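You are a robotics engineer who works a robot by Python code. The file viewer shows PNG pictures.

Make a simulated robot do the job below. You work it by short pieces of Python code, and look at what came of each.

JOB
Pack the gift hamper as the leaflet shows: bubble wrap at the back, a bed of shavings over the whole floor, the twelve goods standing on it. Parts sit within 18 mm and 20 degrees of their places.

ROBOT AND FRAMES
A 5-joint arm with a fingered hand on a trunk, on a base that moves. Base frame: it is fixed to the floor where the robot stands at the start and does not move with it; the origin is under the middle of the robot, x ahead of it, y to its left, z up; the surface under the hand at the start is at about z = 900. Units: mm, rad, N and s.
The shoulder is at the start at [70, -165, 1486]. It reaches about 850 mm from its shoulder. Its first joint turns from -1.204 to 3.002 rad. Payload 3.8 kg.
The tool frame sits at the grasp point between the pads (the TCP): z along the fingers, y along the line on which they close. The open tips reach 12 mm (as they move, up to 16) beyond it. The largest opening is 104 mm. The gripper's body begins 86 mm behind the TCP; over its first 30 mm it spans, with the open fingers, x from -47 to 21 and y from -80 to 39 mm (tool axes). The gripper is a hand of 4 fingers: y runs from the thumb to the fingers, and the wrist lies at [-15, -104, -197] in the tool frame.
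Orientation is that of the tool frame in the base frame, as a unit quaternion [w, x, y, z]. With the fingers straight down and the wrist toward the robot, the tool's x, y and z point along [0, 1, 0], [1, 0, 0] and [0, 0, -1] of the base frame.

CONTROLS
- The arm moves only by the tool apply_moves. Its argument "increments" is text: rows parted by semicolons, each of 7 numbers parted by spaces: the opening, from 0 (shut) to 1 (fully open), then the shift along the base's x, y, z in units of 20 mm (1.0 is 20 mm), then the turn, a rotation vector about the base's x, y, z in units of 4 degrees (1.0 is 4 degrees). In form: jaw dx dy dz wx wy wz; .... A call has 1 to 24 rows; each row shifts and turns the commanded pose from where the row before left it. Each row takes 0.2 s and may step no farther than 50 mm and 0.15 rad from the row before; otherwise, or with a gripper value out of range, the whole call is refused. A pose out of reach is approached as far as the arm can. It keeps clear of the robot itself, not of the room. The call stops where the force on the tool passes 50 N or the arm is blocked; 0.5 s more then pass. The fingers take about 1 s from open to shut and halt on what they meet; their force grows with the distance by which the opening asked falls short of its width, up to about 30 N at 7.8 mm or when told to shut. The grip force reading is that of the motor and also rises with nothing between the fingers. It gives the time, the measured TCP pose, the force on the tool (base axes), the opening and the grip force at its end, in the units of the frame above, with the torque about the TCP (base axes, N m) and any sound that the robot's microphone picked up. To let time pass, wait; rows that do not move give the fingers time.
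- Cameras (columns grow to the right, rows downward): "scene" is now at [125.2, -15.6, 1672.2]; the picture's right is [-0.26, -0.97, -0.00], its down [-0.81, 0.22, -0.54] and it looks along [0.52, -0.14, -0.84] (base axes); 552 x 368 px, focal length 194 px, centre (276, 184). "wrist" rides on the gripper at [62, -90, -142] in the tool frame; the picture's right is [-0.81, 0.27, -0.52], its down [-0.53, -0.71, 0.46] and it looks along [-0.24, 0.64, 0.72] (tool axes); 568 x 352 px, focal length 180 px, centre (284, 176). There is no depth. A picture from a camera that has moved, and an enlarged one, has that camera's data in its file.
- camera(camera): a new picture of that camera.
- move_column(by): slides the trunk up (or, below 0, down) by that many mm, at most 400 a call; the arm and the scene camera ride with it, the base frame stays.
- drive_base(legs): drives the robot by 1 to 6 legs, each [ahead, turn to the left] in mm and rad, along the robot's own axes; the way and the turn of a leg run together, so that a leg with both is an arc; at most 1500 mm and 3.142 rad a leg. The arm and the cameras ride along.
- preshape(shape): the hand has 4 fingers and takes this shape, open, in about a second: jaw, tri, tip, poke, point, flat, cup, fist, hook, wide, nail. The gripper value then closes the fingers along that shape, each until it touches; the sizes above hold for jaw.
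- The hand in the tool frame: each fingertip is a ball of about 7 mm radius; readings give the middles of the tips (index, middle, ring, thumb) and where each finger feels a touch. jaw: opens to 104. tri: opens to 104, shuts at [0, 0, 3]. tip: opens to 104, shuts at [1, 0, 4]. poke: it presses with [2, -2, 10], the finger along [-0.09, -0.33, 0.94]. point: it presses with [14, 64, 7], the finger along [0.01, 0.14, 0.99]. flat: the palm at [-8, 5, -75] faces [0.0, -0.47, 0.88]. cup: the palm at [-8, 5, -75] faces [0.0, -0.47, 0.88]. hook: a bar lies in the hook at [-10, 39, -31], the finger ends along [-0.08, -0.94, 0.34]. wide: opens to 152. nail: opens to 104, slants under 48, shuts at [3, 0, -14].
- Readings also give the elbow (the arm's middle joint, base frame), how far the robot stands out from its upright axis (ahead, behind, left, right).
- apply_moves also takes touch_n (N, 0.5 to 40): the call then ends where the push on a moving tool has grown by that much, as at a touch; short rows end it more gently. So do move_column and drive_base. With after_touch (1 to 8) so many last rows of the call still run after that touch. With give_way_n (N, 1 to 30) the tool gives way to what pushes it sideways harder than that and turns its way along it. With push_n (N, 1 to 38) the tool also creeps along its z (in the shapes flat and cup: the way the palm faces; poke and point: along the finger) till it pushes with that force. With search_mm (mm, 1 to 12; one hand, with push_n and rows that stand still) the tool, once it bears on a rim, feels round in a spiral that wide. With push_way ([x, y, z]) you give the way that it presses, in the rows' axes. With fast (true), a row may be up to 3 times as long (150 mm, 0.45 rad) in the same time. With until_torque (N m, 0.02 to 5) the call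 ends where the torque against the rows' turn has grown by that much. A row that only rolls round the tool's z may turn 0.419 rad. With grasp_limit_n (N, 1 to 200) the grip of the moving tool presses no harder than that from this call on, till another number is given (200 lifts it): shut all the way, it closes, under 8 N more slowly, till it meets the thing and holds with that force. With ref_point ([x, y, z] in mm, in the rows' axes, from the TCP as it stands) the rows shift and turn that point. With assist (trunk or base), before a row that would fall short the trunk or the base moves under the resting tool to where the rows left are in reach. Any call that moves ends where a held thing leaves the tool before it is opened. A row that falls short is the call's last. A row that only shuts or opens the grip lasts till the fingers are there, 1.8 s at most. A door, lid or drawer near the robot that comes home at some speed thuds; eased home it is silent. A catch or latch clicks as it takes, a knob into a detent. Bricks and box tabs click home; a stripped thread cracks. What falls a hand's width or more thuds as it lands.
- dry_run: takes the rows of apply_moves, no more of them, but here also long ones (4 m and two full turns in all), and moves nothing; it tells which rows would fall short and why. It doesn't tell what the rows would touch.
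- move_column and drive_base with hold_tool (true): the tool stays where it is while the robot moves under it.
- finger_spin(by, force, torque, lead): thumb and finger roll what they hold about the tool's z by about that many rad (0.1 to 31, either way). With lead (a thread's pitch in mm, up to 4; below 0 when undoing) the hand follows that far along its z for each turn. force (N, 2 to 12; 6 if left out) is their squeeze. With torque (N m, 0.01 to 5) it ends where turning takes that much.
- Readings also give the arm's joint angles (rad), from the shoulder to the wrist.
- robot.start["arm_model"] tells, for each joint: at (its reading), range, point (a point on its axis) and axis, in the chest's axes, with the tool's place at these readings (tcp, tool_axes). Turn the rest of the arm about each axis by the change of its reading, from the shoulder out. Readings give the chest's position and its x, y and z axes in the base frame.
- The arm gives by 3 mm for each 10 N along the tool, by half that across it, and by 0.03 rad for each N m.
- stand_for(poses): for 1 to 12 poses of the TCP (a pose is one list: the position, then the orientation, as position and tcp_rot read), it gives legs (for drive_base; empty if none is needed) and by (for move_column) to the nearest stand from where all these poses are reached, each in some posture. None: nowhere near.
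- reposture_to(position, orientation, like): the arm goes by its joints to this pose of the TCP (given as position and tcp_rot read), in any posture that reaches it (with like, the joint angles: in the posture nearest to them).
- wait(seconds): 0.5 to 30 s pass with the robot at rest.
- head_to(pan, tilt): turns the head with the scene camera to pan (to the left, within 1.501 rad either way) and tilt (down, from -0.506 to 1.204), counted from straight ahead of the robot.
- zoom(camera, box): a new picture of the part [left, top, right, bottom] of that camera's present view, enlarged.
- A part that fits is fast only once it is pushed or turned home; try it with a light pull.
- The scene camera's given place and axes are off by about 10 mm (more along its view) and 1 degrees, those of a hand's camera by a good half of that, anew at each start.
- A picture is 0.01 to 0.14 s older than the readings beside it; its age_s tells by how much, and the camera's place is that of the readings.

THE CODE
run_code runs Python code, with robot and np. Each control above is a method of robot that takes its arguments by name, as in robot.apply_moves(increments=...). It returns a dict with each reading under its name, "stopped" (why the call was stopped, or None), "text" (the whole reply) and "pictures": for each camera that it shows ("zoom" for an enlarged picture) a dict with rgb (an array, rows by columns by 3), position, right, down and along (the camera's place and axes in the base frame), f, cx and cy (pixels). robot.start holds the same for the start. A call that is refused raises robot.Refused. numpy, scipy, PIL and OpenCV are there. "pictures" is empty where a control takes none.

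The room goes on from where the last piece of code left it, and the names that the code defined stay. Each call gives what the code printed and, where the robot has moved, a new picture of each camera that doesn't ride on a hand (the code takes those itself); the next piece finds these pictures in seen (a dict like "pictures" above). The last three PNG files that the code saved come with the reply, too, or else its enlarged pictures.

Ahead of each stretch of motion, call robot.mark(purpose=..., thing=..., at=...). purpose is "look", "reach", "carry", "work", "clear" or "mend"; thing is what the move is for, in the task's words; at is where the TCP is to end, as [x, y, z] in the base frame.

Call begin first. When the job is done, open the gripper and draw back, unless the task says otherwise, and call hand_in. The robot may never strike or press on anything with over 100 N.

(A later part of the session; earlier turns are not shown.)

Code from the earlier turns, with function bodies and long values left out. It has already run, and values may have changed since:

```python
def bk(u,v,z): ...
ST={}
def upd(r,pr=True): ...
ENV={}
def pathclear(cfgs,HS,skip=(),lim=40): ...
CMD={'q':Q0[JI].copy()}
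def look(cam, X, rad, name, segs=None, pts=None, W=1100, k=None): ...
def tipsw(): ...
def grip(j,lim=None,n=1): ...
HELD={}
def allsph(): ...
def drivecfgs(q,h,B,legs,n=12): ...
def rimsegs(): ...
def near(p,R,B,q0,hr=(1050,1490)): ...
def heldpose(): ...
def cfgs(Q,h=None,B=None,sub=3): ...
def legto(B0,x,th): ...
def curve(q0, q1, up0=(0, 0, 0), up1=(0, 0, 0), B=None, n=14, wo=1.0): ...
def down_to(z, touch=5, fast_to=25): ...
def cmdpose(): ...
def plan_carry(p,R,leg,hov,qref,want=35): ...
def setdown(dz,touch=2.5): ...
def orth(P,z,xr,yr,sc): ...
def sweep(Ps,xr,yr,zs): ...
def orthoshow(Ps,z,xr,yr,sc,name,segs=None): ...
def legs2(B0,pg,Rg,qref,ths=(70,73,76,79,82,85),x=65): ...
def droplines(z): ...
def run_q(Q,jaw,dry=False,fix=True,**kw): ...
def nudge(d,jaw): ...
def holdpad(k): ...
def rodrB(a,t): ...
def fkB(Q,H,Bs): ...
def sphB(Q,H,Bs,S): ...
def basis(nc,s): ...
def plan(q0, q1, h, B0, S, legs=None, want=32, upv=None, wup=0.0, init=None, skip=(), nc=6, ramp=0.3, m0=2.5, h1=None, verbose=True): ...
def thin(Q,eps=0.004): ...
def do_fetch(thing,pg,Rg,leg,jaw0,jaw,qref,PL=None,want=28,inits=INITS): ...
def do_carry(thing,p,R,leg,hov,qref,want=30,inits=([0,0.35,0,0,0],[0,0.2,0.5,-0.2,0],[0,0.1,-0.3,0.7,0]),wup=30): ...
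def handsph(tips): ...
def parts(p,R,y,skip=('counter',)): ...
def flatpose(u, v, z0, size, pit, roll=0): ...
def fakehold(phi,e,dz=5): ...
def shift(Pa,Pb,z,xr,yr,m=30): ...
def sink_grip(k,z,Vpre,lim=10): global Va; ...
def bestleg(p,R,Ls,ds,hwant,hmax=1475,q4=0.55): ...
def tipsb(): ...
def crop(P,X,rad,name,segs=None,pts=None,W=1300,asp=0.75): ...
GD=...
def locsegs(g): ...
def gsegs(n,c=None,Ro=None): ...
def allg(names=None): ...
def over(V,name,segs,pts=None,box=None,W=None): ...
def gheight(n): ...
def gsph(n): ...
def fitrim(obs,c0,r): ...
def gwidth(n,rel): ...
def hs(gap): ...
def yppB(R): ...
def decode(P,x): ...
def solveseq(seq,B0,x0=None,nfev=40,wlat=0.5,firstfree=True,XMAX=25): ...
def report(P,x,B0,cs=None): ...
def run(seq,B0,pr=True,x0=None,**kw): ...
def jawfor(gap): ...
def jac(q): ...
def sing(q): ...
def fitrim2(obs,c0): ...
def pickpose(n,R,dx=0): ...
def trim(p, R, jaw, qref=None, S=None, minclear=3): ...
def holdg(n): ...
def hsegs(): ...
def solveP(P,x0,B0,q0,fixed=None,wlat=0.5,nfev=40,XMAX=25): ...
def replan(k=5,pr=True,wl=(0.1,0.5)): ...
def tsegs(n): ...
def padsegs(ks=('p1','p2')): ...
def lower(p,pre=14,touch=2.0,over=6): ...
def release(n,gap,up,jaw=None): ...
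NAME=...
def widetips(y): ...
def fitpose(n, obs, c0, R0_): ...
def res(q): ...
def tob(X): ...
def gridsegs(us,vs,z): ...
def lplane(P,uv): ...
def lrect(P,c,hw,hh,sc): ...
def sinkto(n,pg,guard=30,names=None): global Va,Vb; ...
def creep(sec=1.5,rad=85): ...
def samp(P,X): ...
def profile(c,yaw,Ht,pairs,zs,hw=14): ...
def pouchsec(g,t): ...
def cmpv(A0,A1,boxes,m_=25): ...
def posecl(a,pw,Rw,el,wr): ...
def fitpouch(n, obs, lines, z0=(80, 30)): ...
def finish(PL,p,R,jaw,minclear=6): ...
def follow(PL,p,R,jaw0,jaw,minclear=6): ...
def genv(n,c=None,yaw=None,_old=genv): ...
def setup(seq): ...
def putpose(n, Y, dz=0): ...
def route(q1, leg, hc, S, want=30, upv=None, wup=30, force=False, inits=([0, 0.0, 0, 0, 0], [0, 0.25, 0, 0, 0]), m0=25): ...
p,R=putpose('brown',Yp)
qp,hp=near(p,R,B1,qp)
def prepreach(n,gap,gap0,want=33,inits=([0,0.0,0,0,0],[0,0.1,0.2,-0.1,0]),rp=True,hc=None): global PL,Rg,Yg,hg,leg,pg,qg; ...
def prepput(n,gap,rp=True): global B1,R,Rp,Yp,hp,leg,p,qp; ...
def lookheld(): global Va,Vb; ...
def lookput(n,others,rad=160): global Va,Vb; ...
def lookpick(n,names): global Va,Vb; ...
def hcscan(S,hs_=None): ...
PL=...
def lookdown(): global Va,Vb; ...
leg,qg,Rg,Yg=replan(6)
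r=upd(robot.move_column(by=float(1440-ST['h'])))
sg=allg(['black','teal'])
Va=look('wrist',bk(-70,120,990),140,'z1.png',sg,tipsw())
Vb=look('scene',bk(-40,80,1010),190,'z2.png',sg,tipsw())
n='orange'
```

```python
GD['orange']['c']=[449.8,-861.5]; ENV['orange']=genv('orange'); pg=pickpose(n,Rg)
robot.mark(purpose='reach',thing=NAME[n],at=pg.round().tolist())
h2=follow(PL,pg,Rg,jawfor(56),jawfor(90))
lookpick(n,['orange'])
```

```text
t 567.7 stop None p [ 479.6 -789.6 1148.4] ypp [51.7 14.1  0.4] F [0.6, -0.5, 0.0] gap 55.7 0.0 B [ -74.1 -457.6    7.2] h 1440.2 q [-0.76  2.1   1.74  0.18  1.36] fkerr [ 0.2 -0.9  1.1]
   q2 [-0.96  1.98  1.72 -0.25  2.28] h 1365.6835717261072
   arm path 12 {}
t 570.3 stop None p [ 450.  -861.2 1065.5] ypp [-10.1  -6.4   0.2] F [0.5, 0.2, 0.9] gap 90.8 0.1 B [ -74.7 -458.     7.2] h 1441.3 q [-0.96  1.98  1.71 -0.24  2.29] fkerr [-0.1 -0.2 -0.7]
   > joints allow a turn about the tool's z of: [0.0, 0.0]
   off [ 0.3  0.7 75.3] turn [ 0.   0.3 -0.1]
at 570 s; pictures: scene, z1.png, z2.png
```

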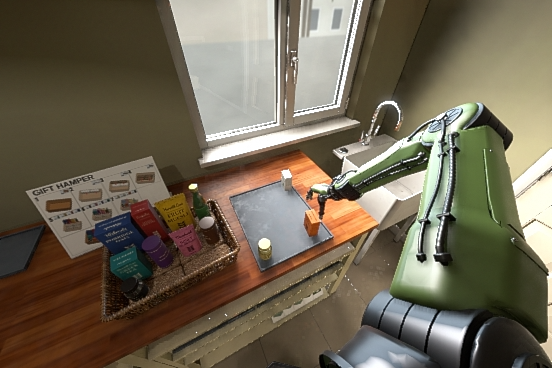

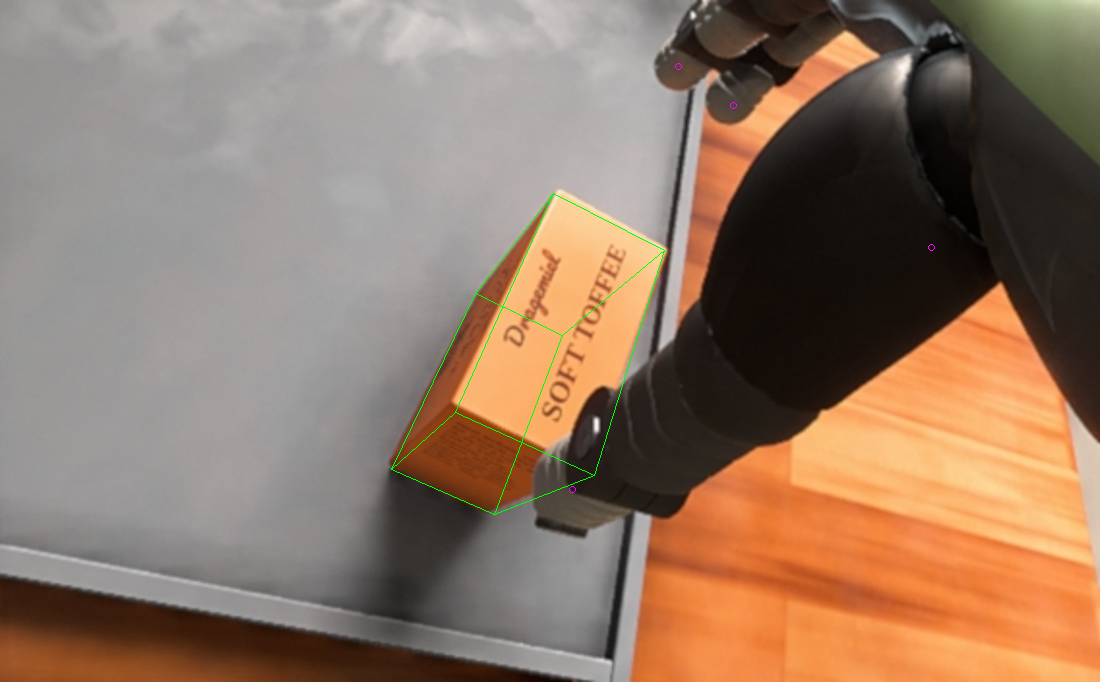

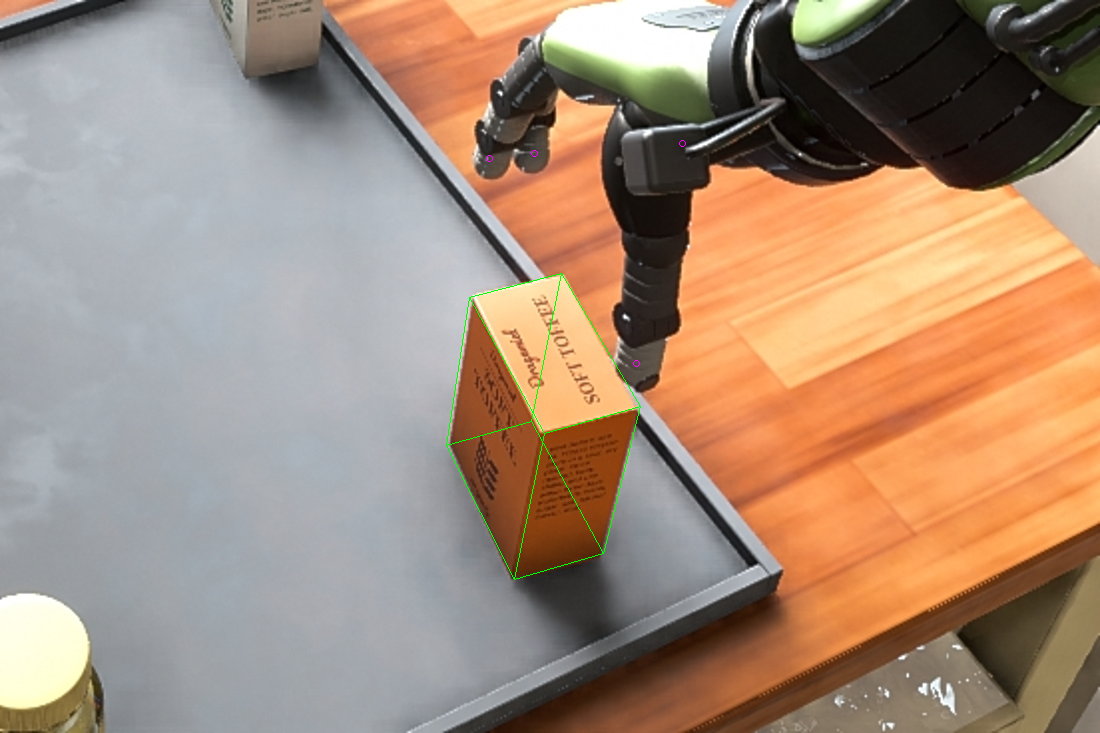

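```python
GD['orange'].update(c=[451.0,-861.0],s=[39.5,68.5,99],yaw=-101)
r=sinkto('orange',pg,guard=28)
```

```text
t 571.5 stop None p [ 449.2 -861.4 1018.4] ypp [-9.8 -6.5  0.3] F [-0.2, -0.4, -0.9] gap 90.8 0.1 B [ -75.2 -457.     7.2] h 1392.4 q [-0.96  1.98  1.71 -0.24  2.29] fkerr [-1.1 -1.4  0.3]
t 573.7 stop None p [ 450.6 -860.5  990.8] ypp [-10.   -6.4   0.2] F [0.5, -0.2, 0.2] gap 90.8 0.1 B [ -73.1 -456.3    7.2] h 1366.2 q [-0.96  1.99  1.71 -0.24  2.29] fkerr [-1.3 -0.9  0.2]
   off [0.9 1.4 0.6]
at 574 s; pictures: scene, z1.png, z2.png
```

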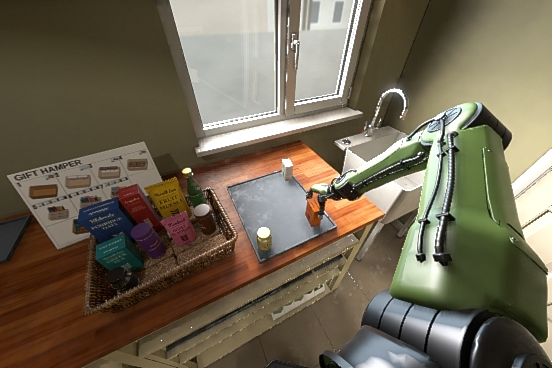

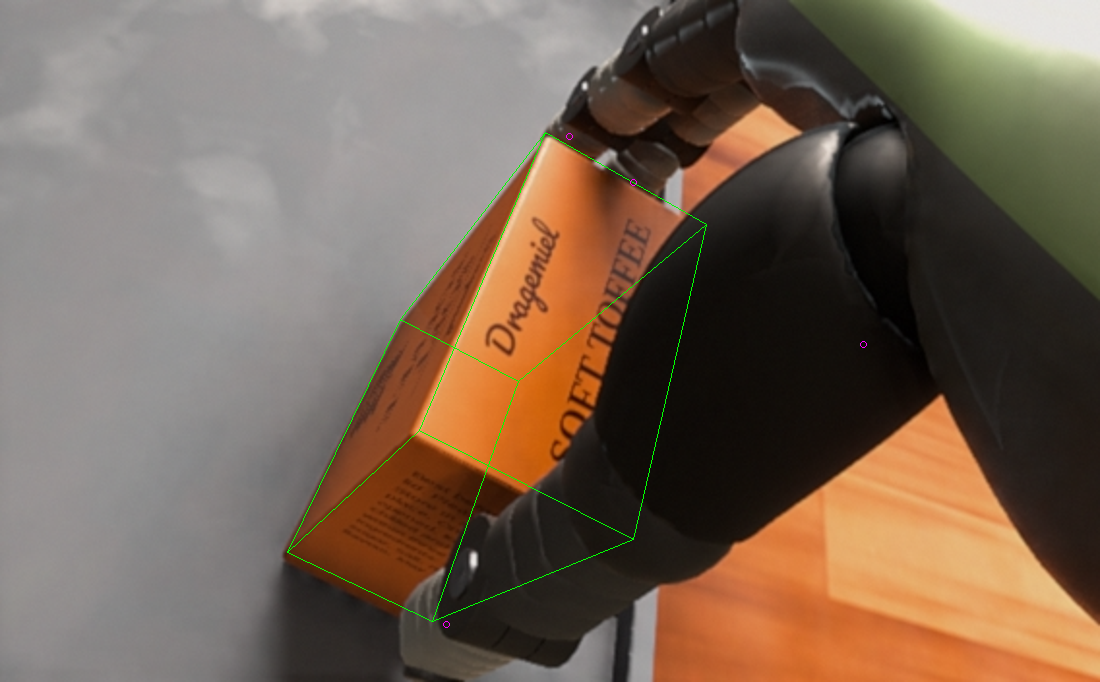

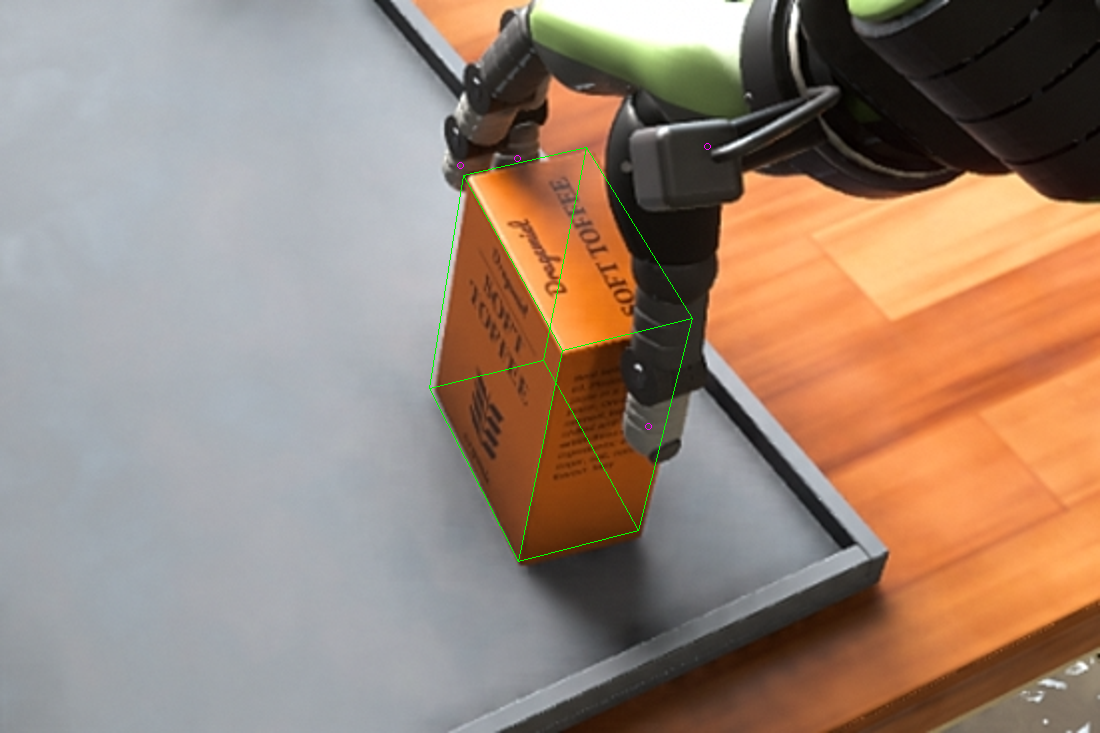

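```python
GD['orange'].update(c=[450.2,-861.0],yaw=-100)
r=grip(0,18,6); holdg('orange'); lookheld(); prepput('orange',77)
for hc in (1400,1440,1480):
    print(hc,{k:v[0] for k,v in pathclear(drivecfgs(CMD['q'],hc,ST['B'],leg,20),allsph(),lim=50).items()},{k:v[0] for k,v in pathclear(drivecfgs(qp,hc,ST['B'],leg,20),allsph(),lim=50).items()})
```

```text
t 576.5 stop None p [ 450.5 -860.6  990.5] ypp [-10.   -6.4   0.2] F [-0.5, -0.5, 0.1] gap 64.0 17.7 B [ -72.9 -456.5    7.2] h 1366.2 q [-0.96  1.99  1.71 -0.24  2.29] fkerr [-1.1 -0.6  0.3]
   > mean force: [0.05, -0.02, -0.11]
   > touch: [[8.4, 32.5, 4.5], [-8.0, 33.0, 4.6], -, [0.2, -36.4, 3.4]]
   > joints allow a turn about the tool's z of: [0.0, 0.0]
   tips [[8.2, 38.1, 3.5], [-8.4, 36.7, 2.9], [-24.8, -4.8, -65.0], [0.6, -41.8, 3.3]]
orange put  ypp   95   -6    0 B    11  -416   45 h 1230 L   93 lat   -0 q [-0.57  2.33  2.03  0.34  1.79] black 13 9 own 8 2.1
white  pick ypp  -12   -8    4 B    42  -394   26 h 1231 L   39 lat   -0 q [-1.01  1.83  0.61  0.63  2.46] sill 16 168 own 10 2.5
white  put  ypp   95   -8    4 B   -64  -475   48 h 1303 L -134 lat    0 q [-0.77  2.05  1.68  0.56  1.54] orange 14 7 own 10 3.2
yjar   pick ypp   86   -1    1 B  -125  -528   34 h 1361 L  -81 lat    0 q [-0.92  1.93  1.66  0.46  1.21] basket 15 25 own 20 0.8
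yjar   put  ypp   75   -1    1 B  -129  -532   57 h 1416 L   -6 lat    0 q [-0.9   1.73  1.51  0.27  1.5 ] white 3 7 own 20 0.9
[[94.38054747999769, 0.6525218471344323]]
[ 496.58 -271.04 1017.  ] [94.5 -6.4  0.2] [-0.57  2.33  2.03  0.34  1.79] 1230.7159631549978 [0.45 0.3  0.18]
down held {'purple': (12.0, 'sph28', '14/14'), 'teal': (22.6, 'sph27', '14/14'), 'black': (13.2, 'sph13', '14/14'), 'basket': (25.7, 'sph87', '14/14'), 'f2': (0.1, 'sph87', '14/14'), 'f1': (19.4, 'sph67', '14/14'), 'm2': (22.4, 'sph92', '14/14'), 'm1': (30.0, 'sph72', '14/14'), 'floor': (22.1, 'sph87', '14/14'), 'counter': (32.1, 'sph87', '14/14')}
up open {'teal': (18.4, 'sph27', '14/14'), 'purple': (12.6, 'sph21', '14/14'), 'black': (8.7, 'sph13', '14/14')}
lift {'counter': (5.7, 'sph72', '0/11')}
1400 {'counter': 39.5, 'basket': -5.1, 'p1': -7.7, 'floor': 29.5, 'b1': -9.5, 'm1': 7.6, 'bottle': -26.0, 'brown': 2.5, 'yellow': -10.4, 'pink': 29.6} {'purple': 42.0}
1440 {'basket': -4.2, 'p1': 9.0, 'b1': 30.5, 'bottle': -25.5, 'brown': 6.9, 'm1': 47.6, 'yellow': -9.4, 'pink': 29.7} {}
1480 {'basket': 12.5, 'bottle': -21.6, 'p1': 49.0, 'brown': 11.5, 'yellow': -10.5, 'pink': 30.5} {}
at 577 s; pictures: scene, z1.png, z2.png
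```

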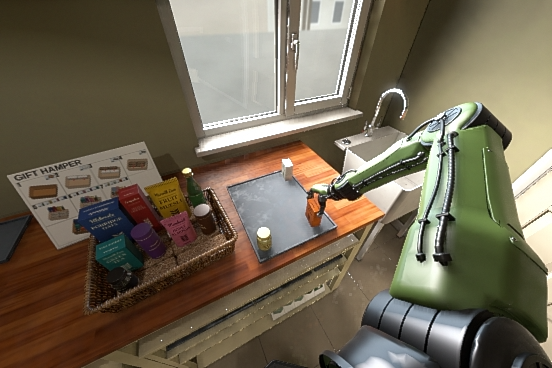

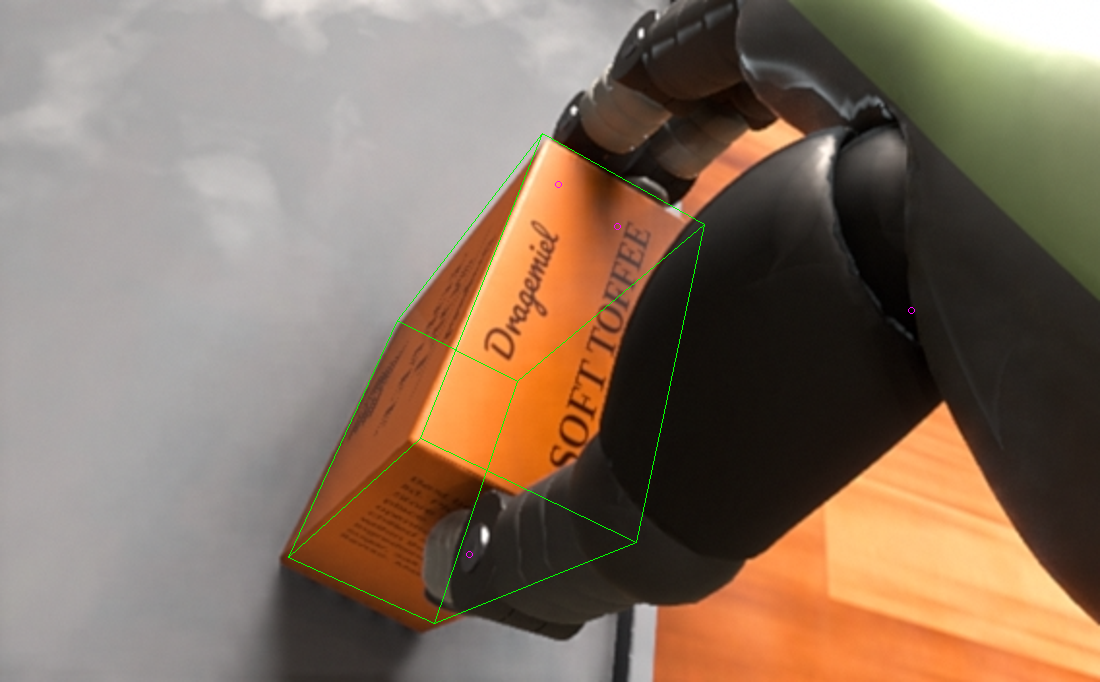

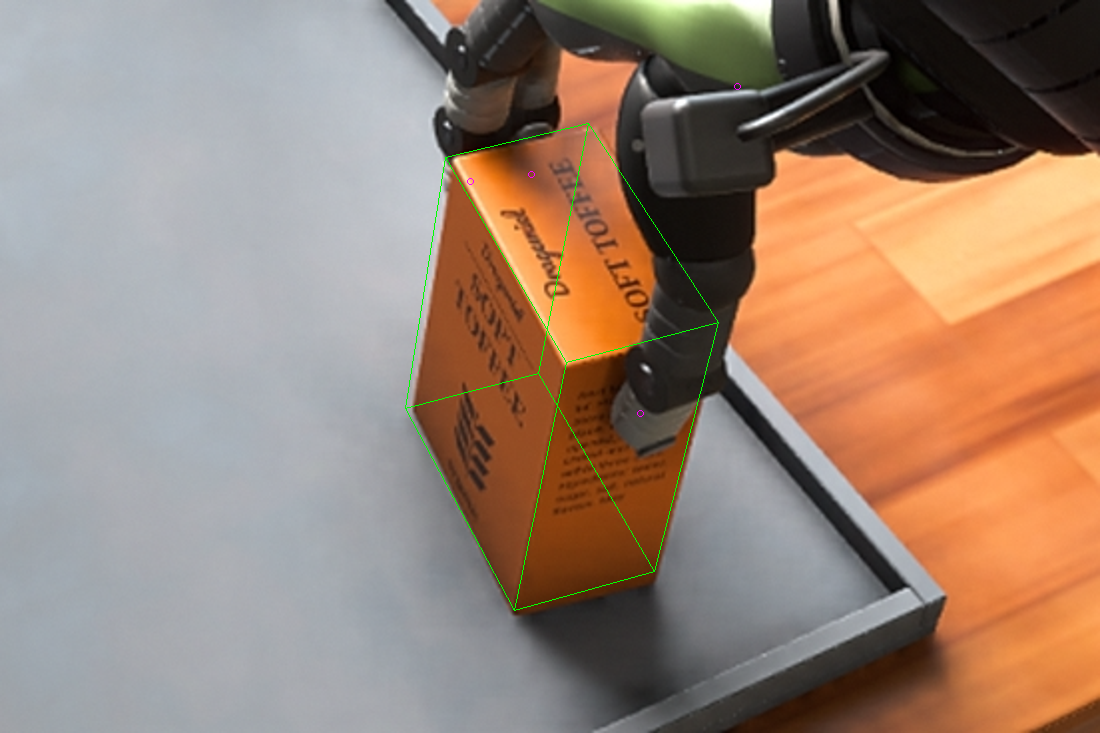

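```python
HELD['c']=HELD['c']+[0,-1.2,0.5]; prepput('orange',77,rp=False)
robot.mark(purpose='carry',thing=NAME['orange'],at=p.round().tolist())
hc=1410
r=upd(robot.move_column(by=float(hc-ST['h']))); assert not r['stopped']; print(r['fingertips']); lookheld()
PL=route(qp,leg,ST['h'],allsph(),upv=HELD['R'][:,2],wup=60,want=38,force=True,inits=((qp-CMD['q'])*0.5,(qp-CMD['q'])*0.3+[0,-0.1,0,0.2,0]))
print(PL['Q1'] is None, PL['p'][::4].round())
```

```text
[ 496.54 -269.84 1017.5 ] [94.5 -6.4  0.2] [-0.56  2.34  2.03  0.35  1.8 ] 1227.344828208075 [0.45 0.29 0.17]
down held {'purple': (12.0, 'sph21', '14/14'), 'teal': (21.6, 'sph27', '14/14'), 'black': (12.4, 'sph13', '14/14'), 'basket': (25.7, 'sph87', '14/14'), 'f2': (0.1, 'sph87', '14/14'), 'f1': (19.4, 'sph67', '14/14'), 'm2': (22.4, 'sph92', '14/14'), 'm1': (30.0, 'sph72', '14/14'), 'floor': (22.1, 'sph87', '14/14'), 'counter': (32.1, 'sph87', '14/14')}
up open {'teal': (17.6, 'sph27', '14/14'), 'purple': (12.5, 'sph20', '14/14'), 'black': (8.0, 'sph12', '14/14')}
lift {'counter': (5.2, 'sph72', '0/11')}
t 577.7 stop None p [ 450.9 -860.9 1033. ] ypp [-9.8 -6.5  0.3] F [1.0, -0.1, -1.0] gap 64.0 17.2 B [ -73.9 -458.4    7.2] h 1409.8 q [-0.96  1.98  1.71 -0.24  2.29] fkerr [ 0.2  1.1 -1.8]
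   > touch: [[8.9, 32.8, 4.5], [-8.1, 33.1, 3.7], -, [0.3, -37.0, 2.6]]
[[8.2, 38.1, 3.5], [-8.4, 36.7, 2.9], [-24.8, -4.8, -65.0], [0.6, -41.8, 3.3]]
   drive as it stands {'counter': (48.8, 'sph72', '0/20'), 'basket': (-8.6, 'sph89', '15/20'), 'b1': (-0.2, 'sph72', '19/20'), 'p1': (-6.6, 'sph87', '17/20'), 'floor': (38.8, 'sph67', '17/20'), 'm1': (16.8, 'sph67', '18/20'), 'bottle': (-26.1, 'sph52', '20/20'), 'brown': (2.1, 'sph33', '19/20'), 'yellow': (-8.6, 'sph45', '20/20'), 'pink': (29.0, 'sph69', '20/20')}
   plan cost 2907 viol 0.2 qc [-0.64  2.27  2.05  0.26  1.76] of 58 {} tilt 1.3172919400043306 zmax 1200.0
   plan cost 4135 viol 0.7 qc [-0.61  2.22  1.97  0.4   1.84] of 58 {} tilt 8.85042345092293 zmax 1202.0
False [[ 450. -862. 1034.]
 [ 451. -826. 1048.]
 [ 448. -782. 1069.]
 [ 442. -745. 1089.]
 [ 430. -709. 1112.]
 [ 404. -661. 1149.]
 [ 422. -594. 1164.]
 [ 467. -486. 1164.]
 [ 490. -371. 1164.]
 [ 492. -283. 1164.]
 [ 492. -278. 1179.]
 [ 493. -276. 1184.]
 [ 494. -275. 1188.]
 [ 494. -274. 1194.]
 [ 495. -272. 1199.]]
at 578 s; pictures: scene, z1.png, z2.png
```

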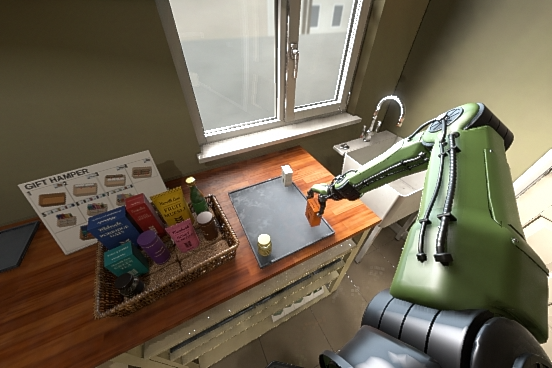

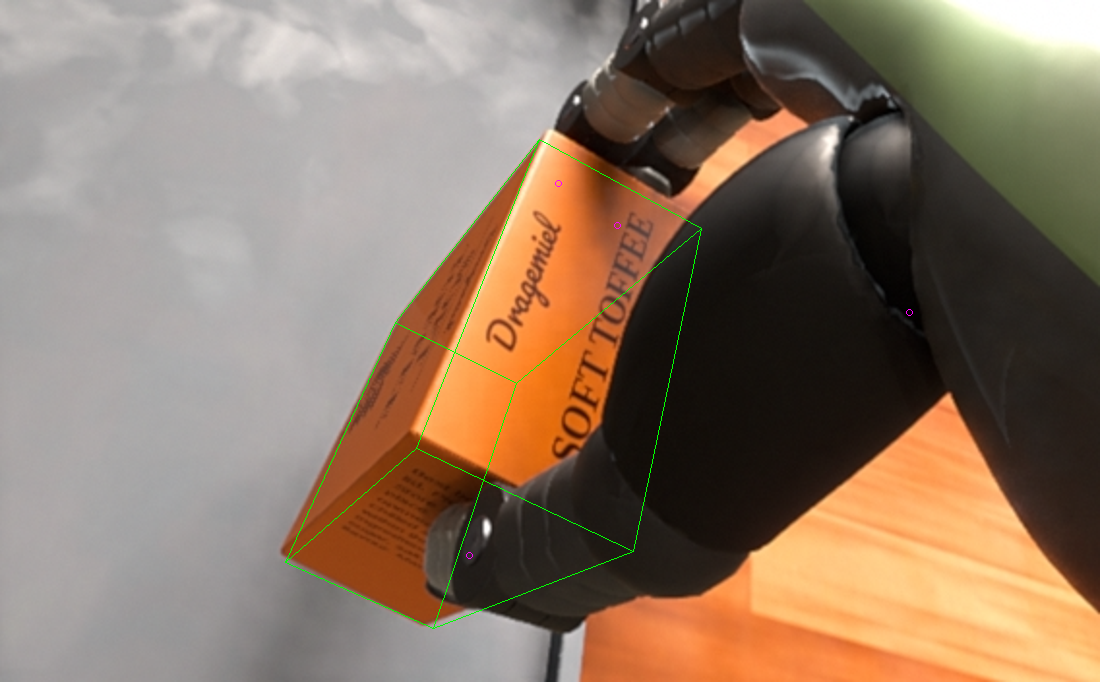

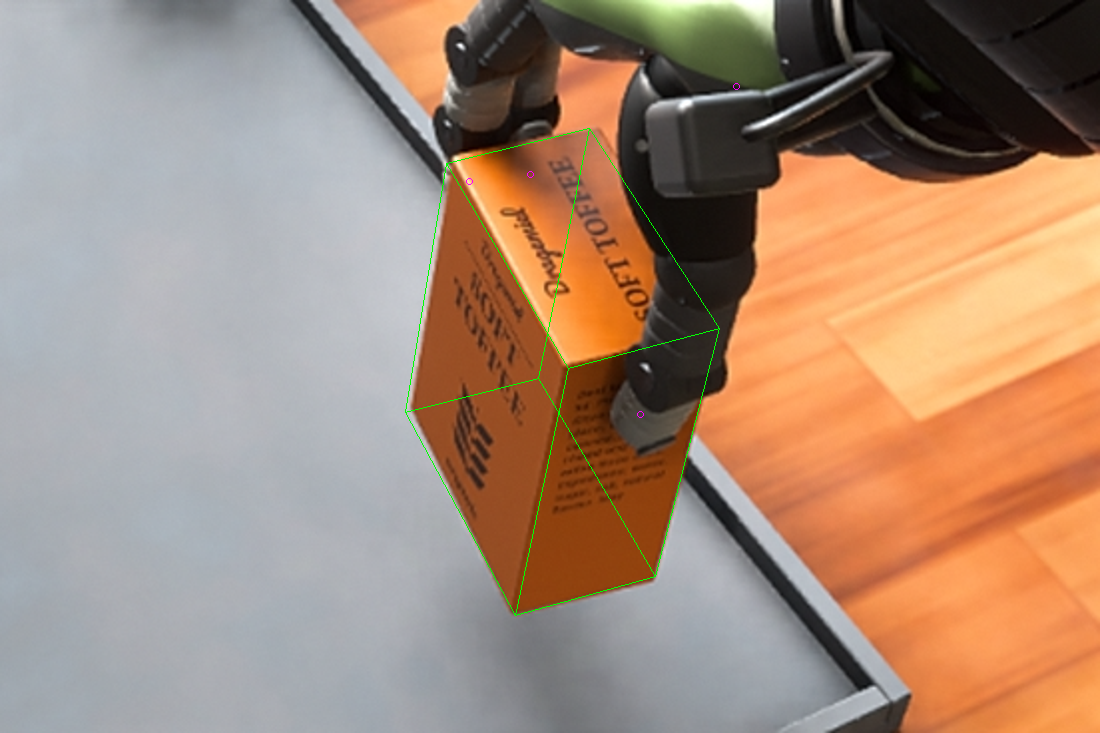

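```python
HELD['c']=HELD['c']+[0,0.8,-0.3]; prepput('orange',77,rp=False)
PL=plan(CMD['q'],qp,ST['h'],ST['B'],allsph(),None,want=40,upv=HELD['R'][:,2],wup=60,init=([0,0,0,0,0],),m0=25)
cd=pathclear(drivecfgs(qp,ST['h'],ST['B'],leg,20),allsph(),lim=60); print(cd,PL['p'][::4].round()); assert min([v[0] for v in cd.values()]+[99])>30 and PL['viol']<2
PL.update(leg=leg,hc=ST['h'],q1=qp,S=allsph(),Q1=PL['Q2'],Q2=np.array([qp,qp]))
def finish(PL,p,R,jaw,minclear=6,_old=finish):
    if len(PL['Q2'])>2: return _old(PL,p,R,jaw,minclear)
    q2,h2=near(p,R,ST['B'],PL['q1']); e=(ST['p']-p)[:2]; print('   off after the drive',e.round(1),'q2',q2,h2)
    if np.linalg.norm(e)<3: return ST['h']-(ST['p']-p)[2]
    return trim(p,R,jaw)
h2=follow(PL,p,R,0,0); heldpose(); print(ST['fingertips'])
print(pathclear([(CMD['q'],h,ST['B']) for h in np.linspace(ST['h'],h2,20)],allsph()))
lookput('orange',['black','purple'])
```

```text
[ 496.57 -270.64 1017.2 ] [94.5 -6.4  0.2] [-0.55  2.34  2.03  0.36  1.8 ] 1222.7994858599493 [0.45 0.28 0.17]
down held {'purple': (12.0, 'sph21', '14/14'), 'teal': (22.2, 'sph27', '14/14'), 'black': (12.9, 'sph13', '14/14'), 'basket': (25.7, 'sph87', '14/14'), 'f2': (0.1, 'sph87', '14/14'), 'f1': (19.4, 'sph67', '14/14'), 'm2': (22.4, 'sph92', '14/14'), 'm1': (30.0, 'sph72', '14/14'), 'floor': (22.1, 'sph87', '14/14'), 'counter': (32.1, 'sph87', '14/14')}
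up open {'teal': (18.2, 'sph27', '14/14'), 'purple': (12.6, 'sph20', '14/14'), 'black': (8.5, 'sph13', '14/14')}
lift {}
   plan cost 2108 viol 0.0 qc None of 34 {} tilt 0.46857183821696446 zmax 1204.0
{'purple': (55.4, 'sph92', '18/20')} [[ 450. -862. 1034.]
 [ 454. -841. 1045.]
 [ 457. -802. 1065.]
 [ 456. -768. 1085.]
 [ 452. -737. 1107.]
 [ 444. -707. 1130.]
 [ 433. -680. 1154.]
 [ 418. -654. 1182.]
 [ 403. -638. 1203.]]
t 581.5 stop None p [ 402.  -636.3 1202.7] ypp [56.8 -6.3  0. ] F [0.4, 0.5, -1.0] gap 63.9 18.0 B [ -73.7 -457.3    7.2] h 1410.4 q [-0.55  2.35  2.03  0.35  1.81] fkerr [-1.3  0.2 -1.4]
   > touch: [[8.8, 32.7, 4.4], [-8.3, 33.0, 4.5], -, [0.0, -37.1, 3.5]]
   > joints allow a turn about the tool's z of: [0.0, 0.0]
t 583.8 stop None p [ 497.5 -270.3 1204.6] ypp [94.8 -6.5  0.3] F [0.9, -0.7, -1.3] gap 64.0 17.6 B [   9.3 -418.9   44.5] h 1407.7 q [-0.55  2.35  2.02  0.37  1.8 ] fkerr [0.5 1.8 0.3]
   > touch: [[9.2, 33.4, 3.9], [-8.9, 32.5, 4.2], -, [0.4, -37.4, 2.5]]
   off after the drive [0.9 0.3] q2 [-0.54  2.35  2.03  0.37  1.81] 1217.6446259192014
   held at u,v,z [ -81.2   49.4 1119.4] yaw,pitch,roll [0.3 0.1 0.1] lowest 1119.3
[[9.5, 38.3, 4.0], [-8.8, 37.2, 3.7], [-25.5, -4.4, -64.6], [0.6, -41.8, 3.3]]
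{'purple': (11.3, 'sph20', '19/19'), 'teal': (22.6, 'sph27', '19/19'), 'black': (13.0, 'sph13', '19/19'), 'basket': (24.9, 'sph67', '19/19'), 'f2': (-2.4, 'sph87', '19/19'), 'f1': (17.8, 'sph72', '19/19'), 'm2': (22.4, 'sph92', '19/19'), 'floor': (19.6, 'sph87', '19/19'), 'm1': (29.1, 'sph72', '19/19'), 'counter': (29.6, 'sph87', '19/19')}
at 584 s; pictures: scene, z1.png, z2.png
```

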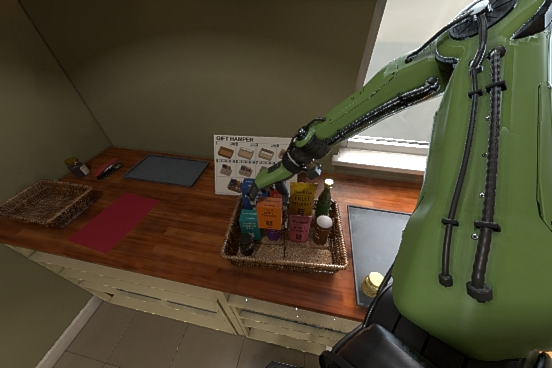

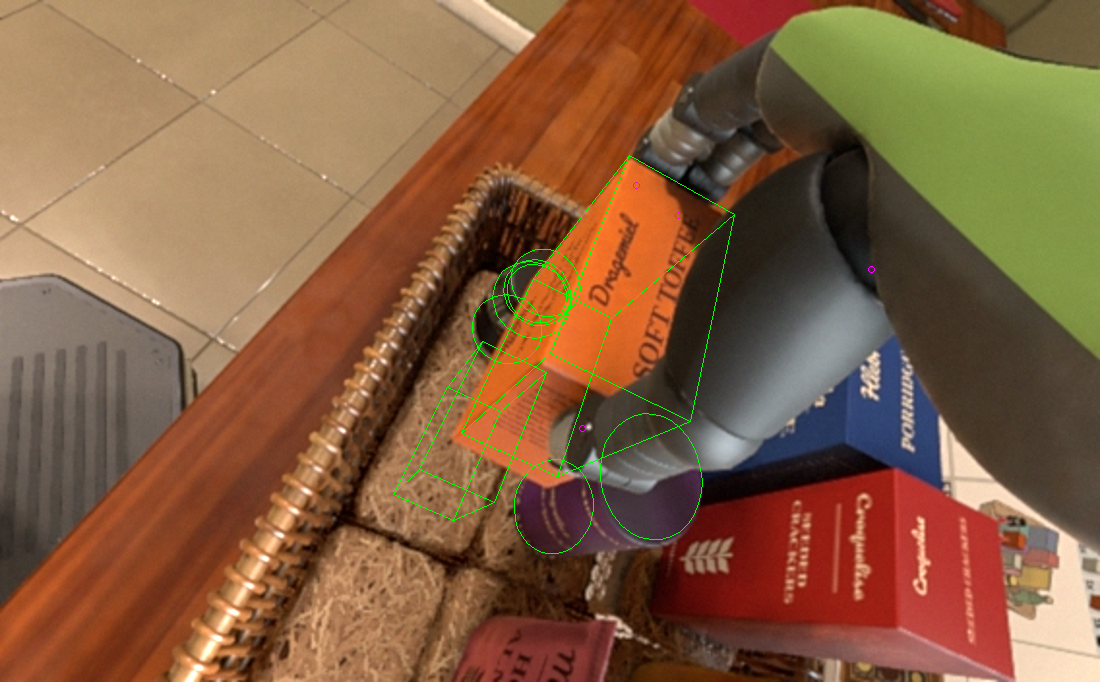

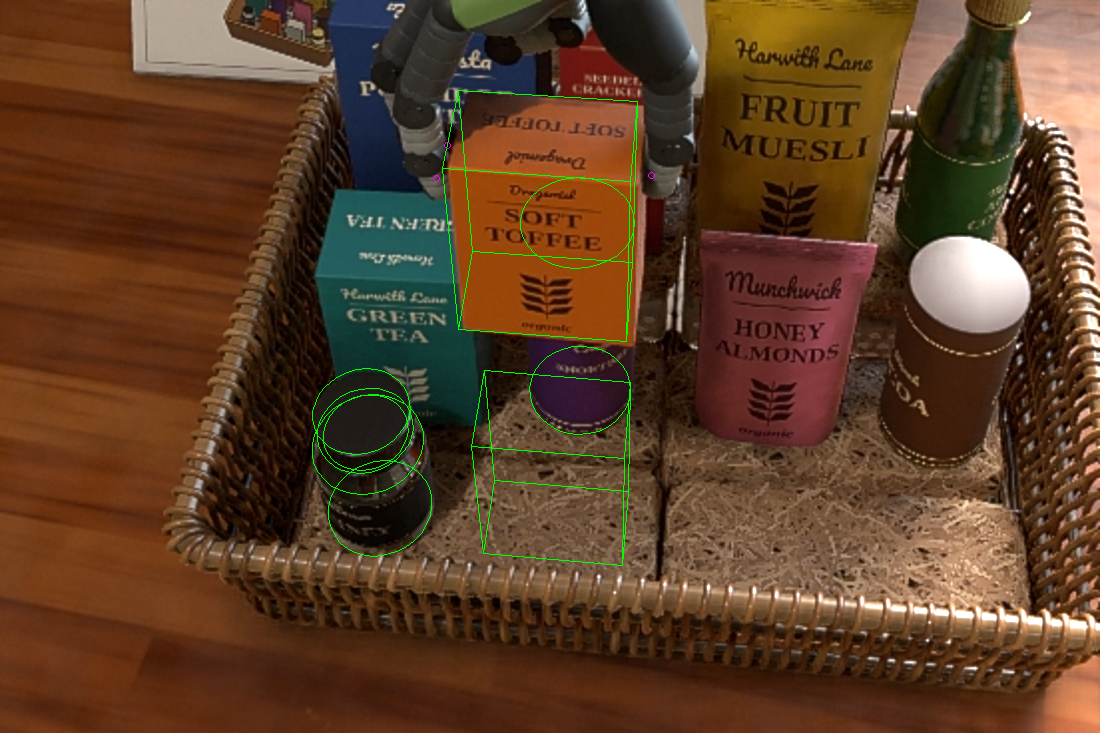

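```python
HELD['c']=HELD['c']+[0.5,-2.0,0]
r=lower(p,pre=16,touch=2.0,over=6); print(r['fingertips']); lookdown()
print(pathclear([(CMD['q'],h,ST['B']) for h in np.linspace(ST['h'],ST['h']+150,20)],hs(77)))
```

```text
t 586.3 stop None p [ 497.7 -271.  1033.7] ypp [94.7 -6.4  0.3] F [-0.4, 0.2, -1.9] gap 63.2 17.5 B [   8.9 -417.3   44.5] h 1236.9 q [-0.55  2.35  2.02  0.37  1.8 ] fkerr [ 0.4 -0.8 -0.3]
   > touch: [[9.3, 32.8, 4.0], [-9.6, 32.8, 3.6], -, [-0.7, -37.0, 3.4]]
t 588.1 stop the force on the tool changed by as much as was asked; the commanded pose is now the measured one p [ 498.6 -270.5 1017.4] ypp [94.7 -6.5  0.3] F [-0.2, 0.3, 0.5] gap 62.7 17.8 B [   9.8 -416.8   44.5] h 1220.3 q [-0.55  2.34  2.02  0.36  1.8 ] fkerr [ 0.3 -0.4  1.4]
   > touch: [[8.8, 33.1, 4.5], [-9.6, 31.8, 3.9], -, [0.0, -36.4, 2.9]]
   > stopped: the force on the tool changed by as much as was asked; the commanded pose is now the measured one
   held at u,v,z [-80.6  47.1 932.2] yaw,pitch,roll [0.2 0.1 0.1] lowest 932.2
[[9.1, 36.6, 3.4], [-8.8, 37.2, 3.7], [-25.5, -4.4, -64.6], [1.5, -41.8, 3.5]]
{'teal': (16.6, 'sph27', '0/19'), 'purple': (10.8, 'sph20', '0/19'), 'black': (7.8, 'sph13', '0/19')}
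at 588 s; pictures: scene, z1.png, z2.png
```

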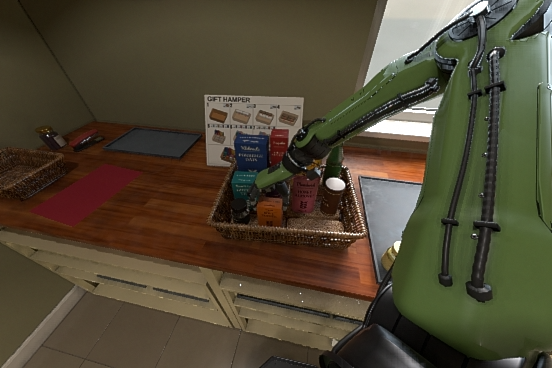

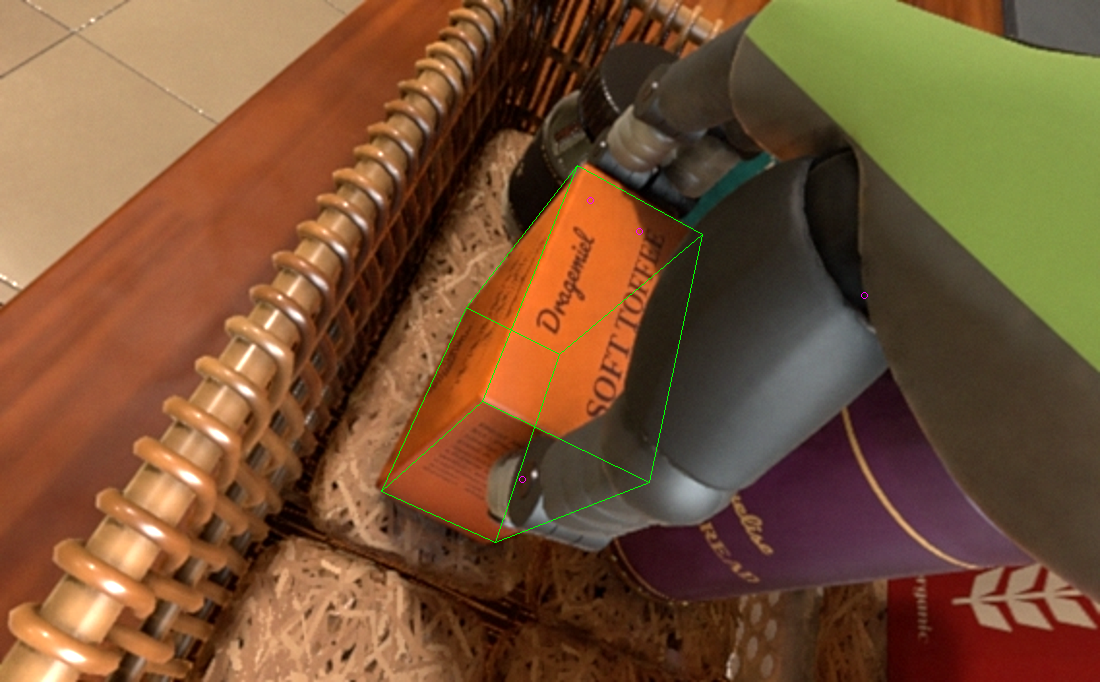

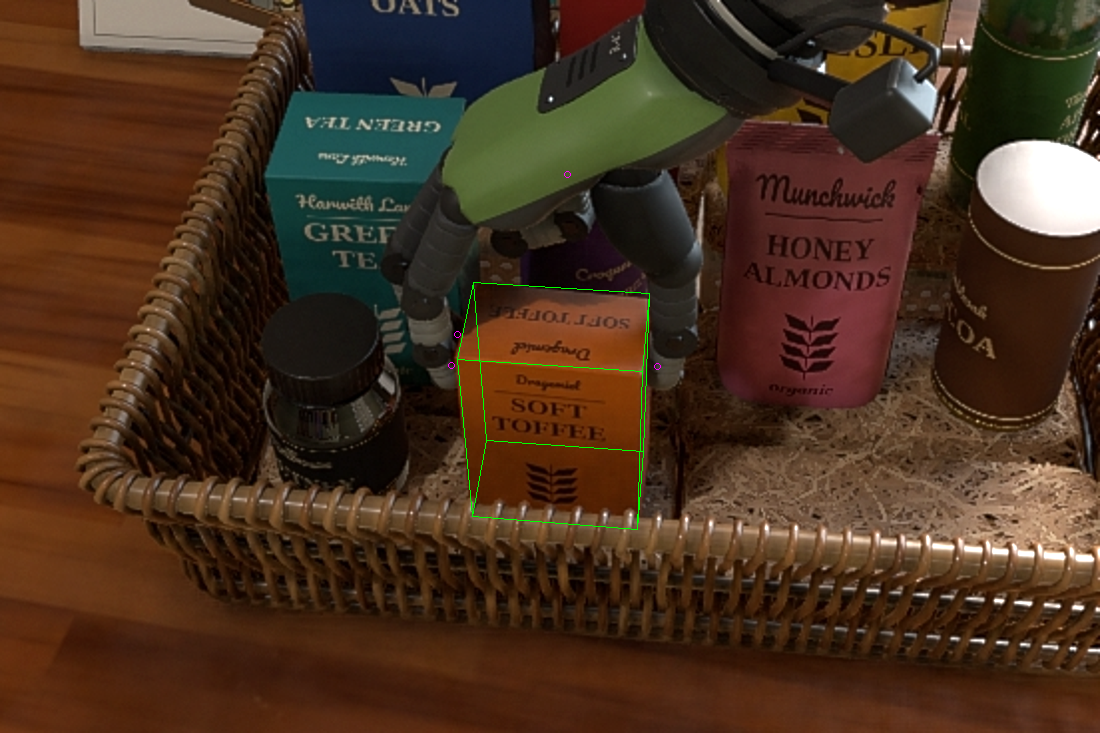

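```python
r=release('orange',76,150); assert not r['stopped']
leg,qg,Rg,Yg=replan(6); hcscan(hs(76),np.arange(1420,1290,-20))
```

```text
t 589.4 stop None p [ 498.2 -270.6 1017.9] ypp [94.7 -6.4  0.3] F [-0.2, 0.0, 0.1] gap 75.3 0.1 B [   9.3 -417.1   44.5] h 1220.2 q [-0.55  2.35  2.02  0.37  1.8 ] fkerr [ 0.8 -0.1  1.9]
   > mean force: [0.05, -0.05, 0.1]
   > joints allow a turn about the tool's z of: [0.0, 0.0]
   tips [[9.2, 44.7, 4.6], [-9.7, 44.5, 3.5], [-25.3, -7.0, -56.8], [0.6, -46.6, 2.8]]
white  pick ypp  -12   -8    4 B    42  -394   26 h 1237 L   40 lat   -0 q [-1.01  1.83  0.63  0.59  2.45] sill 16 169 own 10 2.6
white  put  ypp   95   -8    4 B   -65  -475   48 h 1296 L -134 lat    0 q [-0.75  2.06  1.68  0.55  1.54] orange 14 6 own 10 4.6
yjar   pick ypp   85   -1    1 B  -127  -528   34 h 1361 L  -81 lat    0 q [-0.92  1.92  1.66  0.46  1.22] basket 15 25 own 20 0.8
yjar   put  ypp   75   -1    1 B  -131  -532   57 h 1416 L   -6 lat    0 q [-0.9   1.73  1.5   0.28  1.5 ] white 3 7 own 20 0.9
Traceback (most recent call last):
  File "code268", line 2, in <module>
    leg,qg,Rg,Yg=replan(6); hcscan(hs(76),np.arange(1420,1290,-20))
                            ~~~~~~^^^^^^^^^^^^^^^^^^^^^^^^^^^^^^^^^
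  File "code246", line 4, in hcscan
    for hc in (hs_ or np.arange(1485,ST['h']+40,-25)):
               ^^^^^^^^^^^^^^^^^^^^^^^^^^^^^^^^^^^^^
ValueError: The truth value of an array with more than one element is ambiguous. Use a.any() or a.all()
at 589 s; pictures: scene
```

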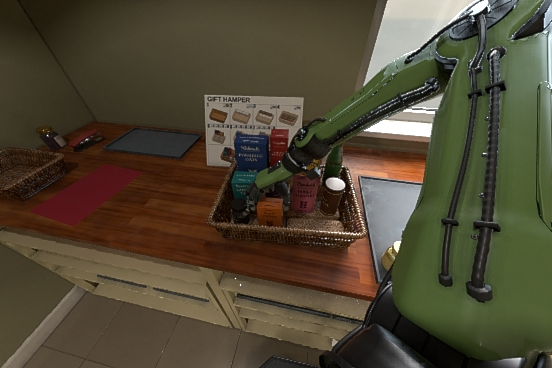

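```python
print(leg); hcscan(hs(76),list(np.arange(1420,1290,-20)))
```

```text
[[40.28788439501183, -0.3191534638225665]]
1420 {}
1400 {}
1380 {}
1360 {}
1340 {'pink': 46.9}
1320 {'purple': 32.4, 'pink': 27.3}
1300 {'teal': 43.5, 'purple': 14.4, 'pink': 8.8, 'brown': 36.8}
at 589 s; pictures: none, as the robot has not moved
```

```python
r=upd(robot.move_column(by=float(1350-ST['h']))); assert not r['stopped']
sg=allg(['black','orange'])
Va=look('wrist',bk(-75,70,990),140,'z1.png',sg,tipsw()); Vb=look('scene',bk(-50,40,1000),190,'z2.png',sg,tipsw())
n='white'; prepreach(n,84,76,rp=False)
```

```text
t 591.5 stop None p [ 498.  -271.4 1145. ] ypp [94.7 -6.5  0.3] F [1.1, -0.6, 0.3] gap 75.3 0.1 B [   8.8 -417.5   44.5] h 1352.0 q [-0.55  2.34  2.02  0.36  1.8 ] fkerr [ 0.8  0.  -1. ]
white leg [[40.29 -0.32]] B1 [  41.51 -394.27    0.46] pg [ 751.64 -909.92  985.16] [-12.   -7.5   4.1] [-1.01  1.83  0.63  0.59  2.45] 1236.160776883012 [0.39 0.48 0.15]
down {'white': (8.9, 'sph30', '9/11')} base 33.6
   drive as it stands {'pink': (58.8, 'sph10', '20/20')}
   plan cost 9348 viol 0.5 qc None of 34 {} tilt None zmax 1208.0
   plan cost 12777 viol 0.2 qc None of 34 {} tilt None zmax 1168.0
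no first arm move [[ 551. -408. 1148.]
 [ 586. -421. 1172.]
 [ 640. -459. 1205.]
 [ 680. -513. 1203.]
 [ 711. -579. 1178.]
 [ 734. -655. 1149.]
 [ 750. -737. 1125.]
 [ 756. -833. 1106.]
 [ 752. -906. 1101.]]
at 591 s; pictures: scene, z1.png, z2.png
```

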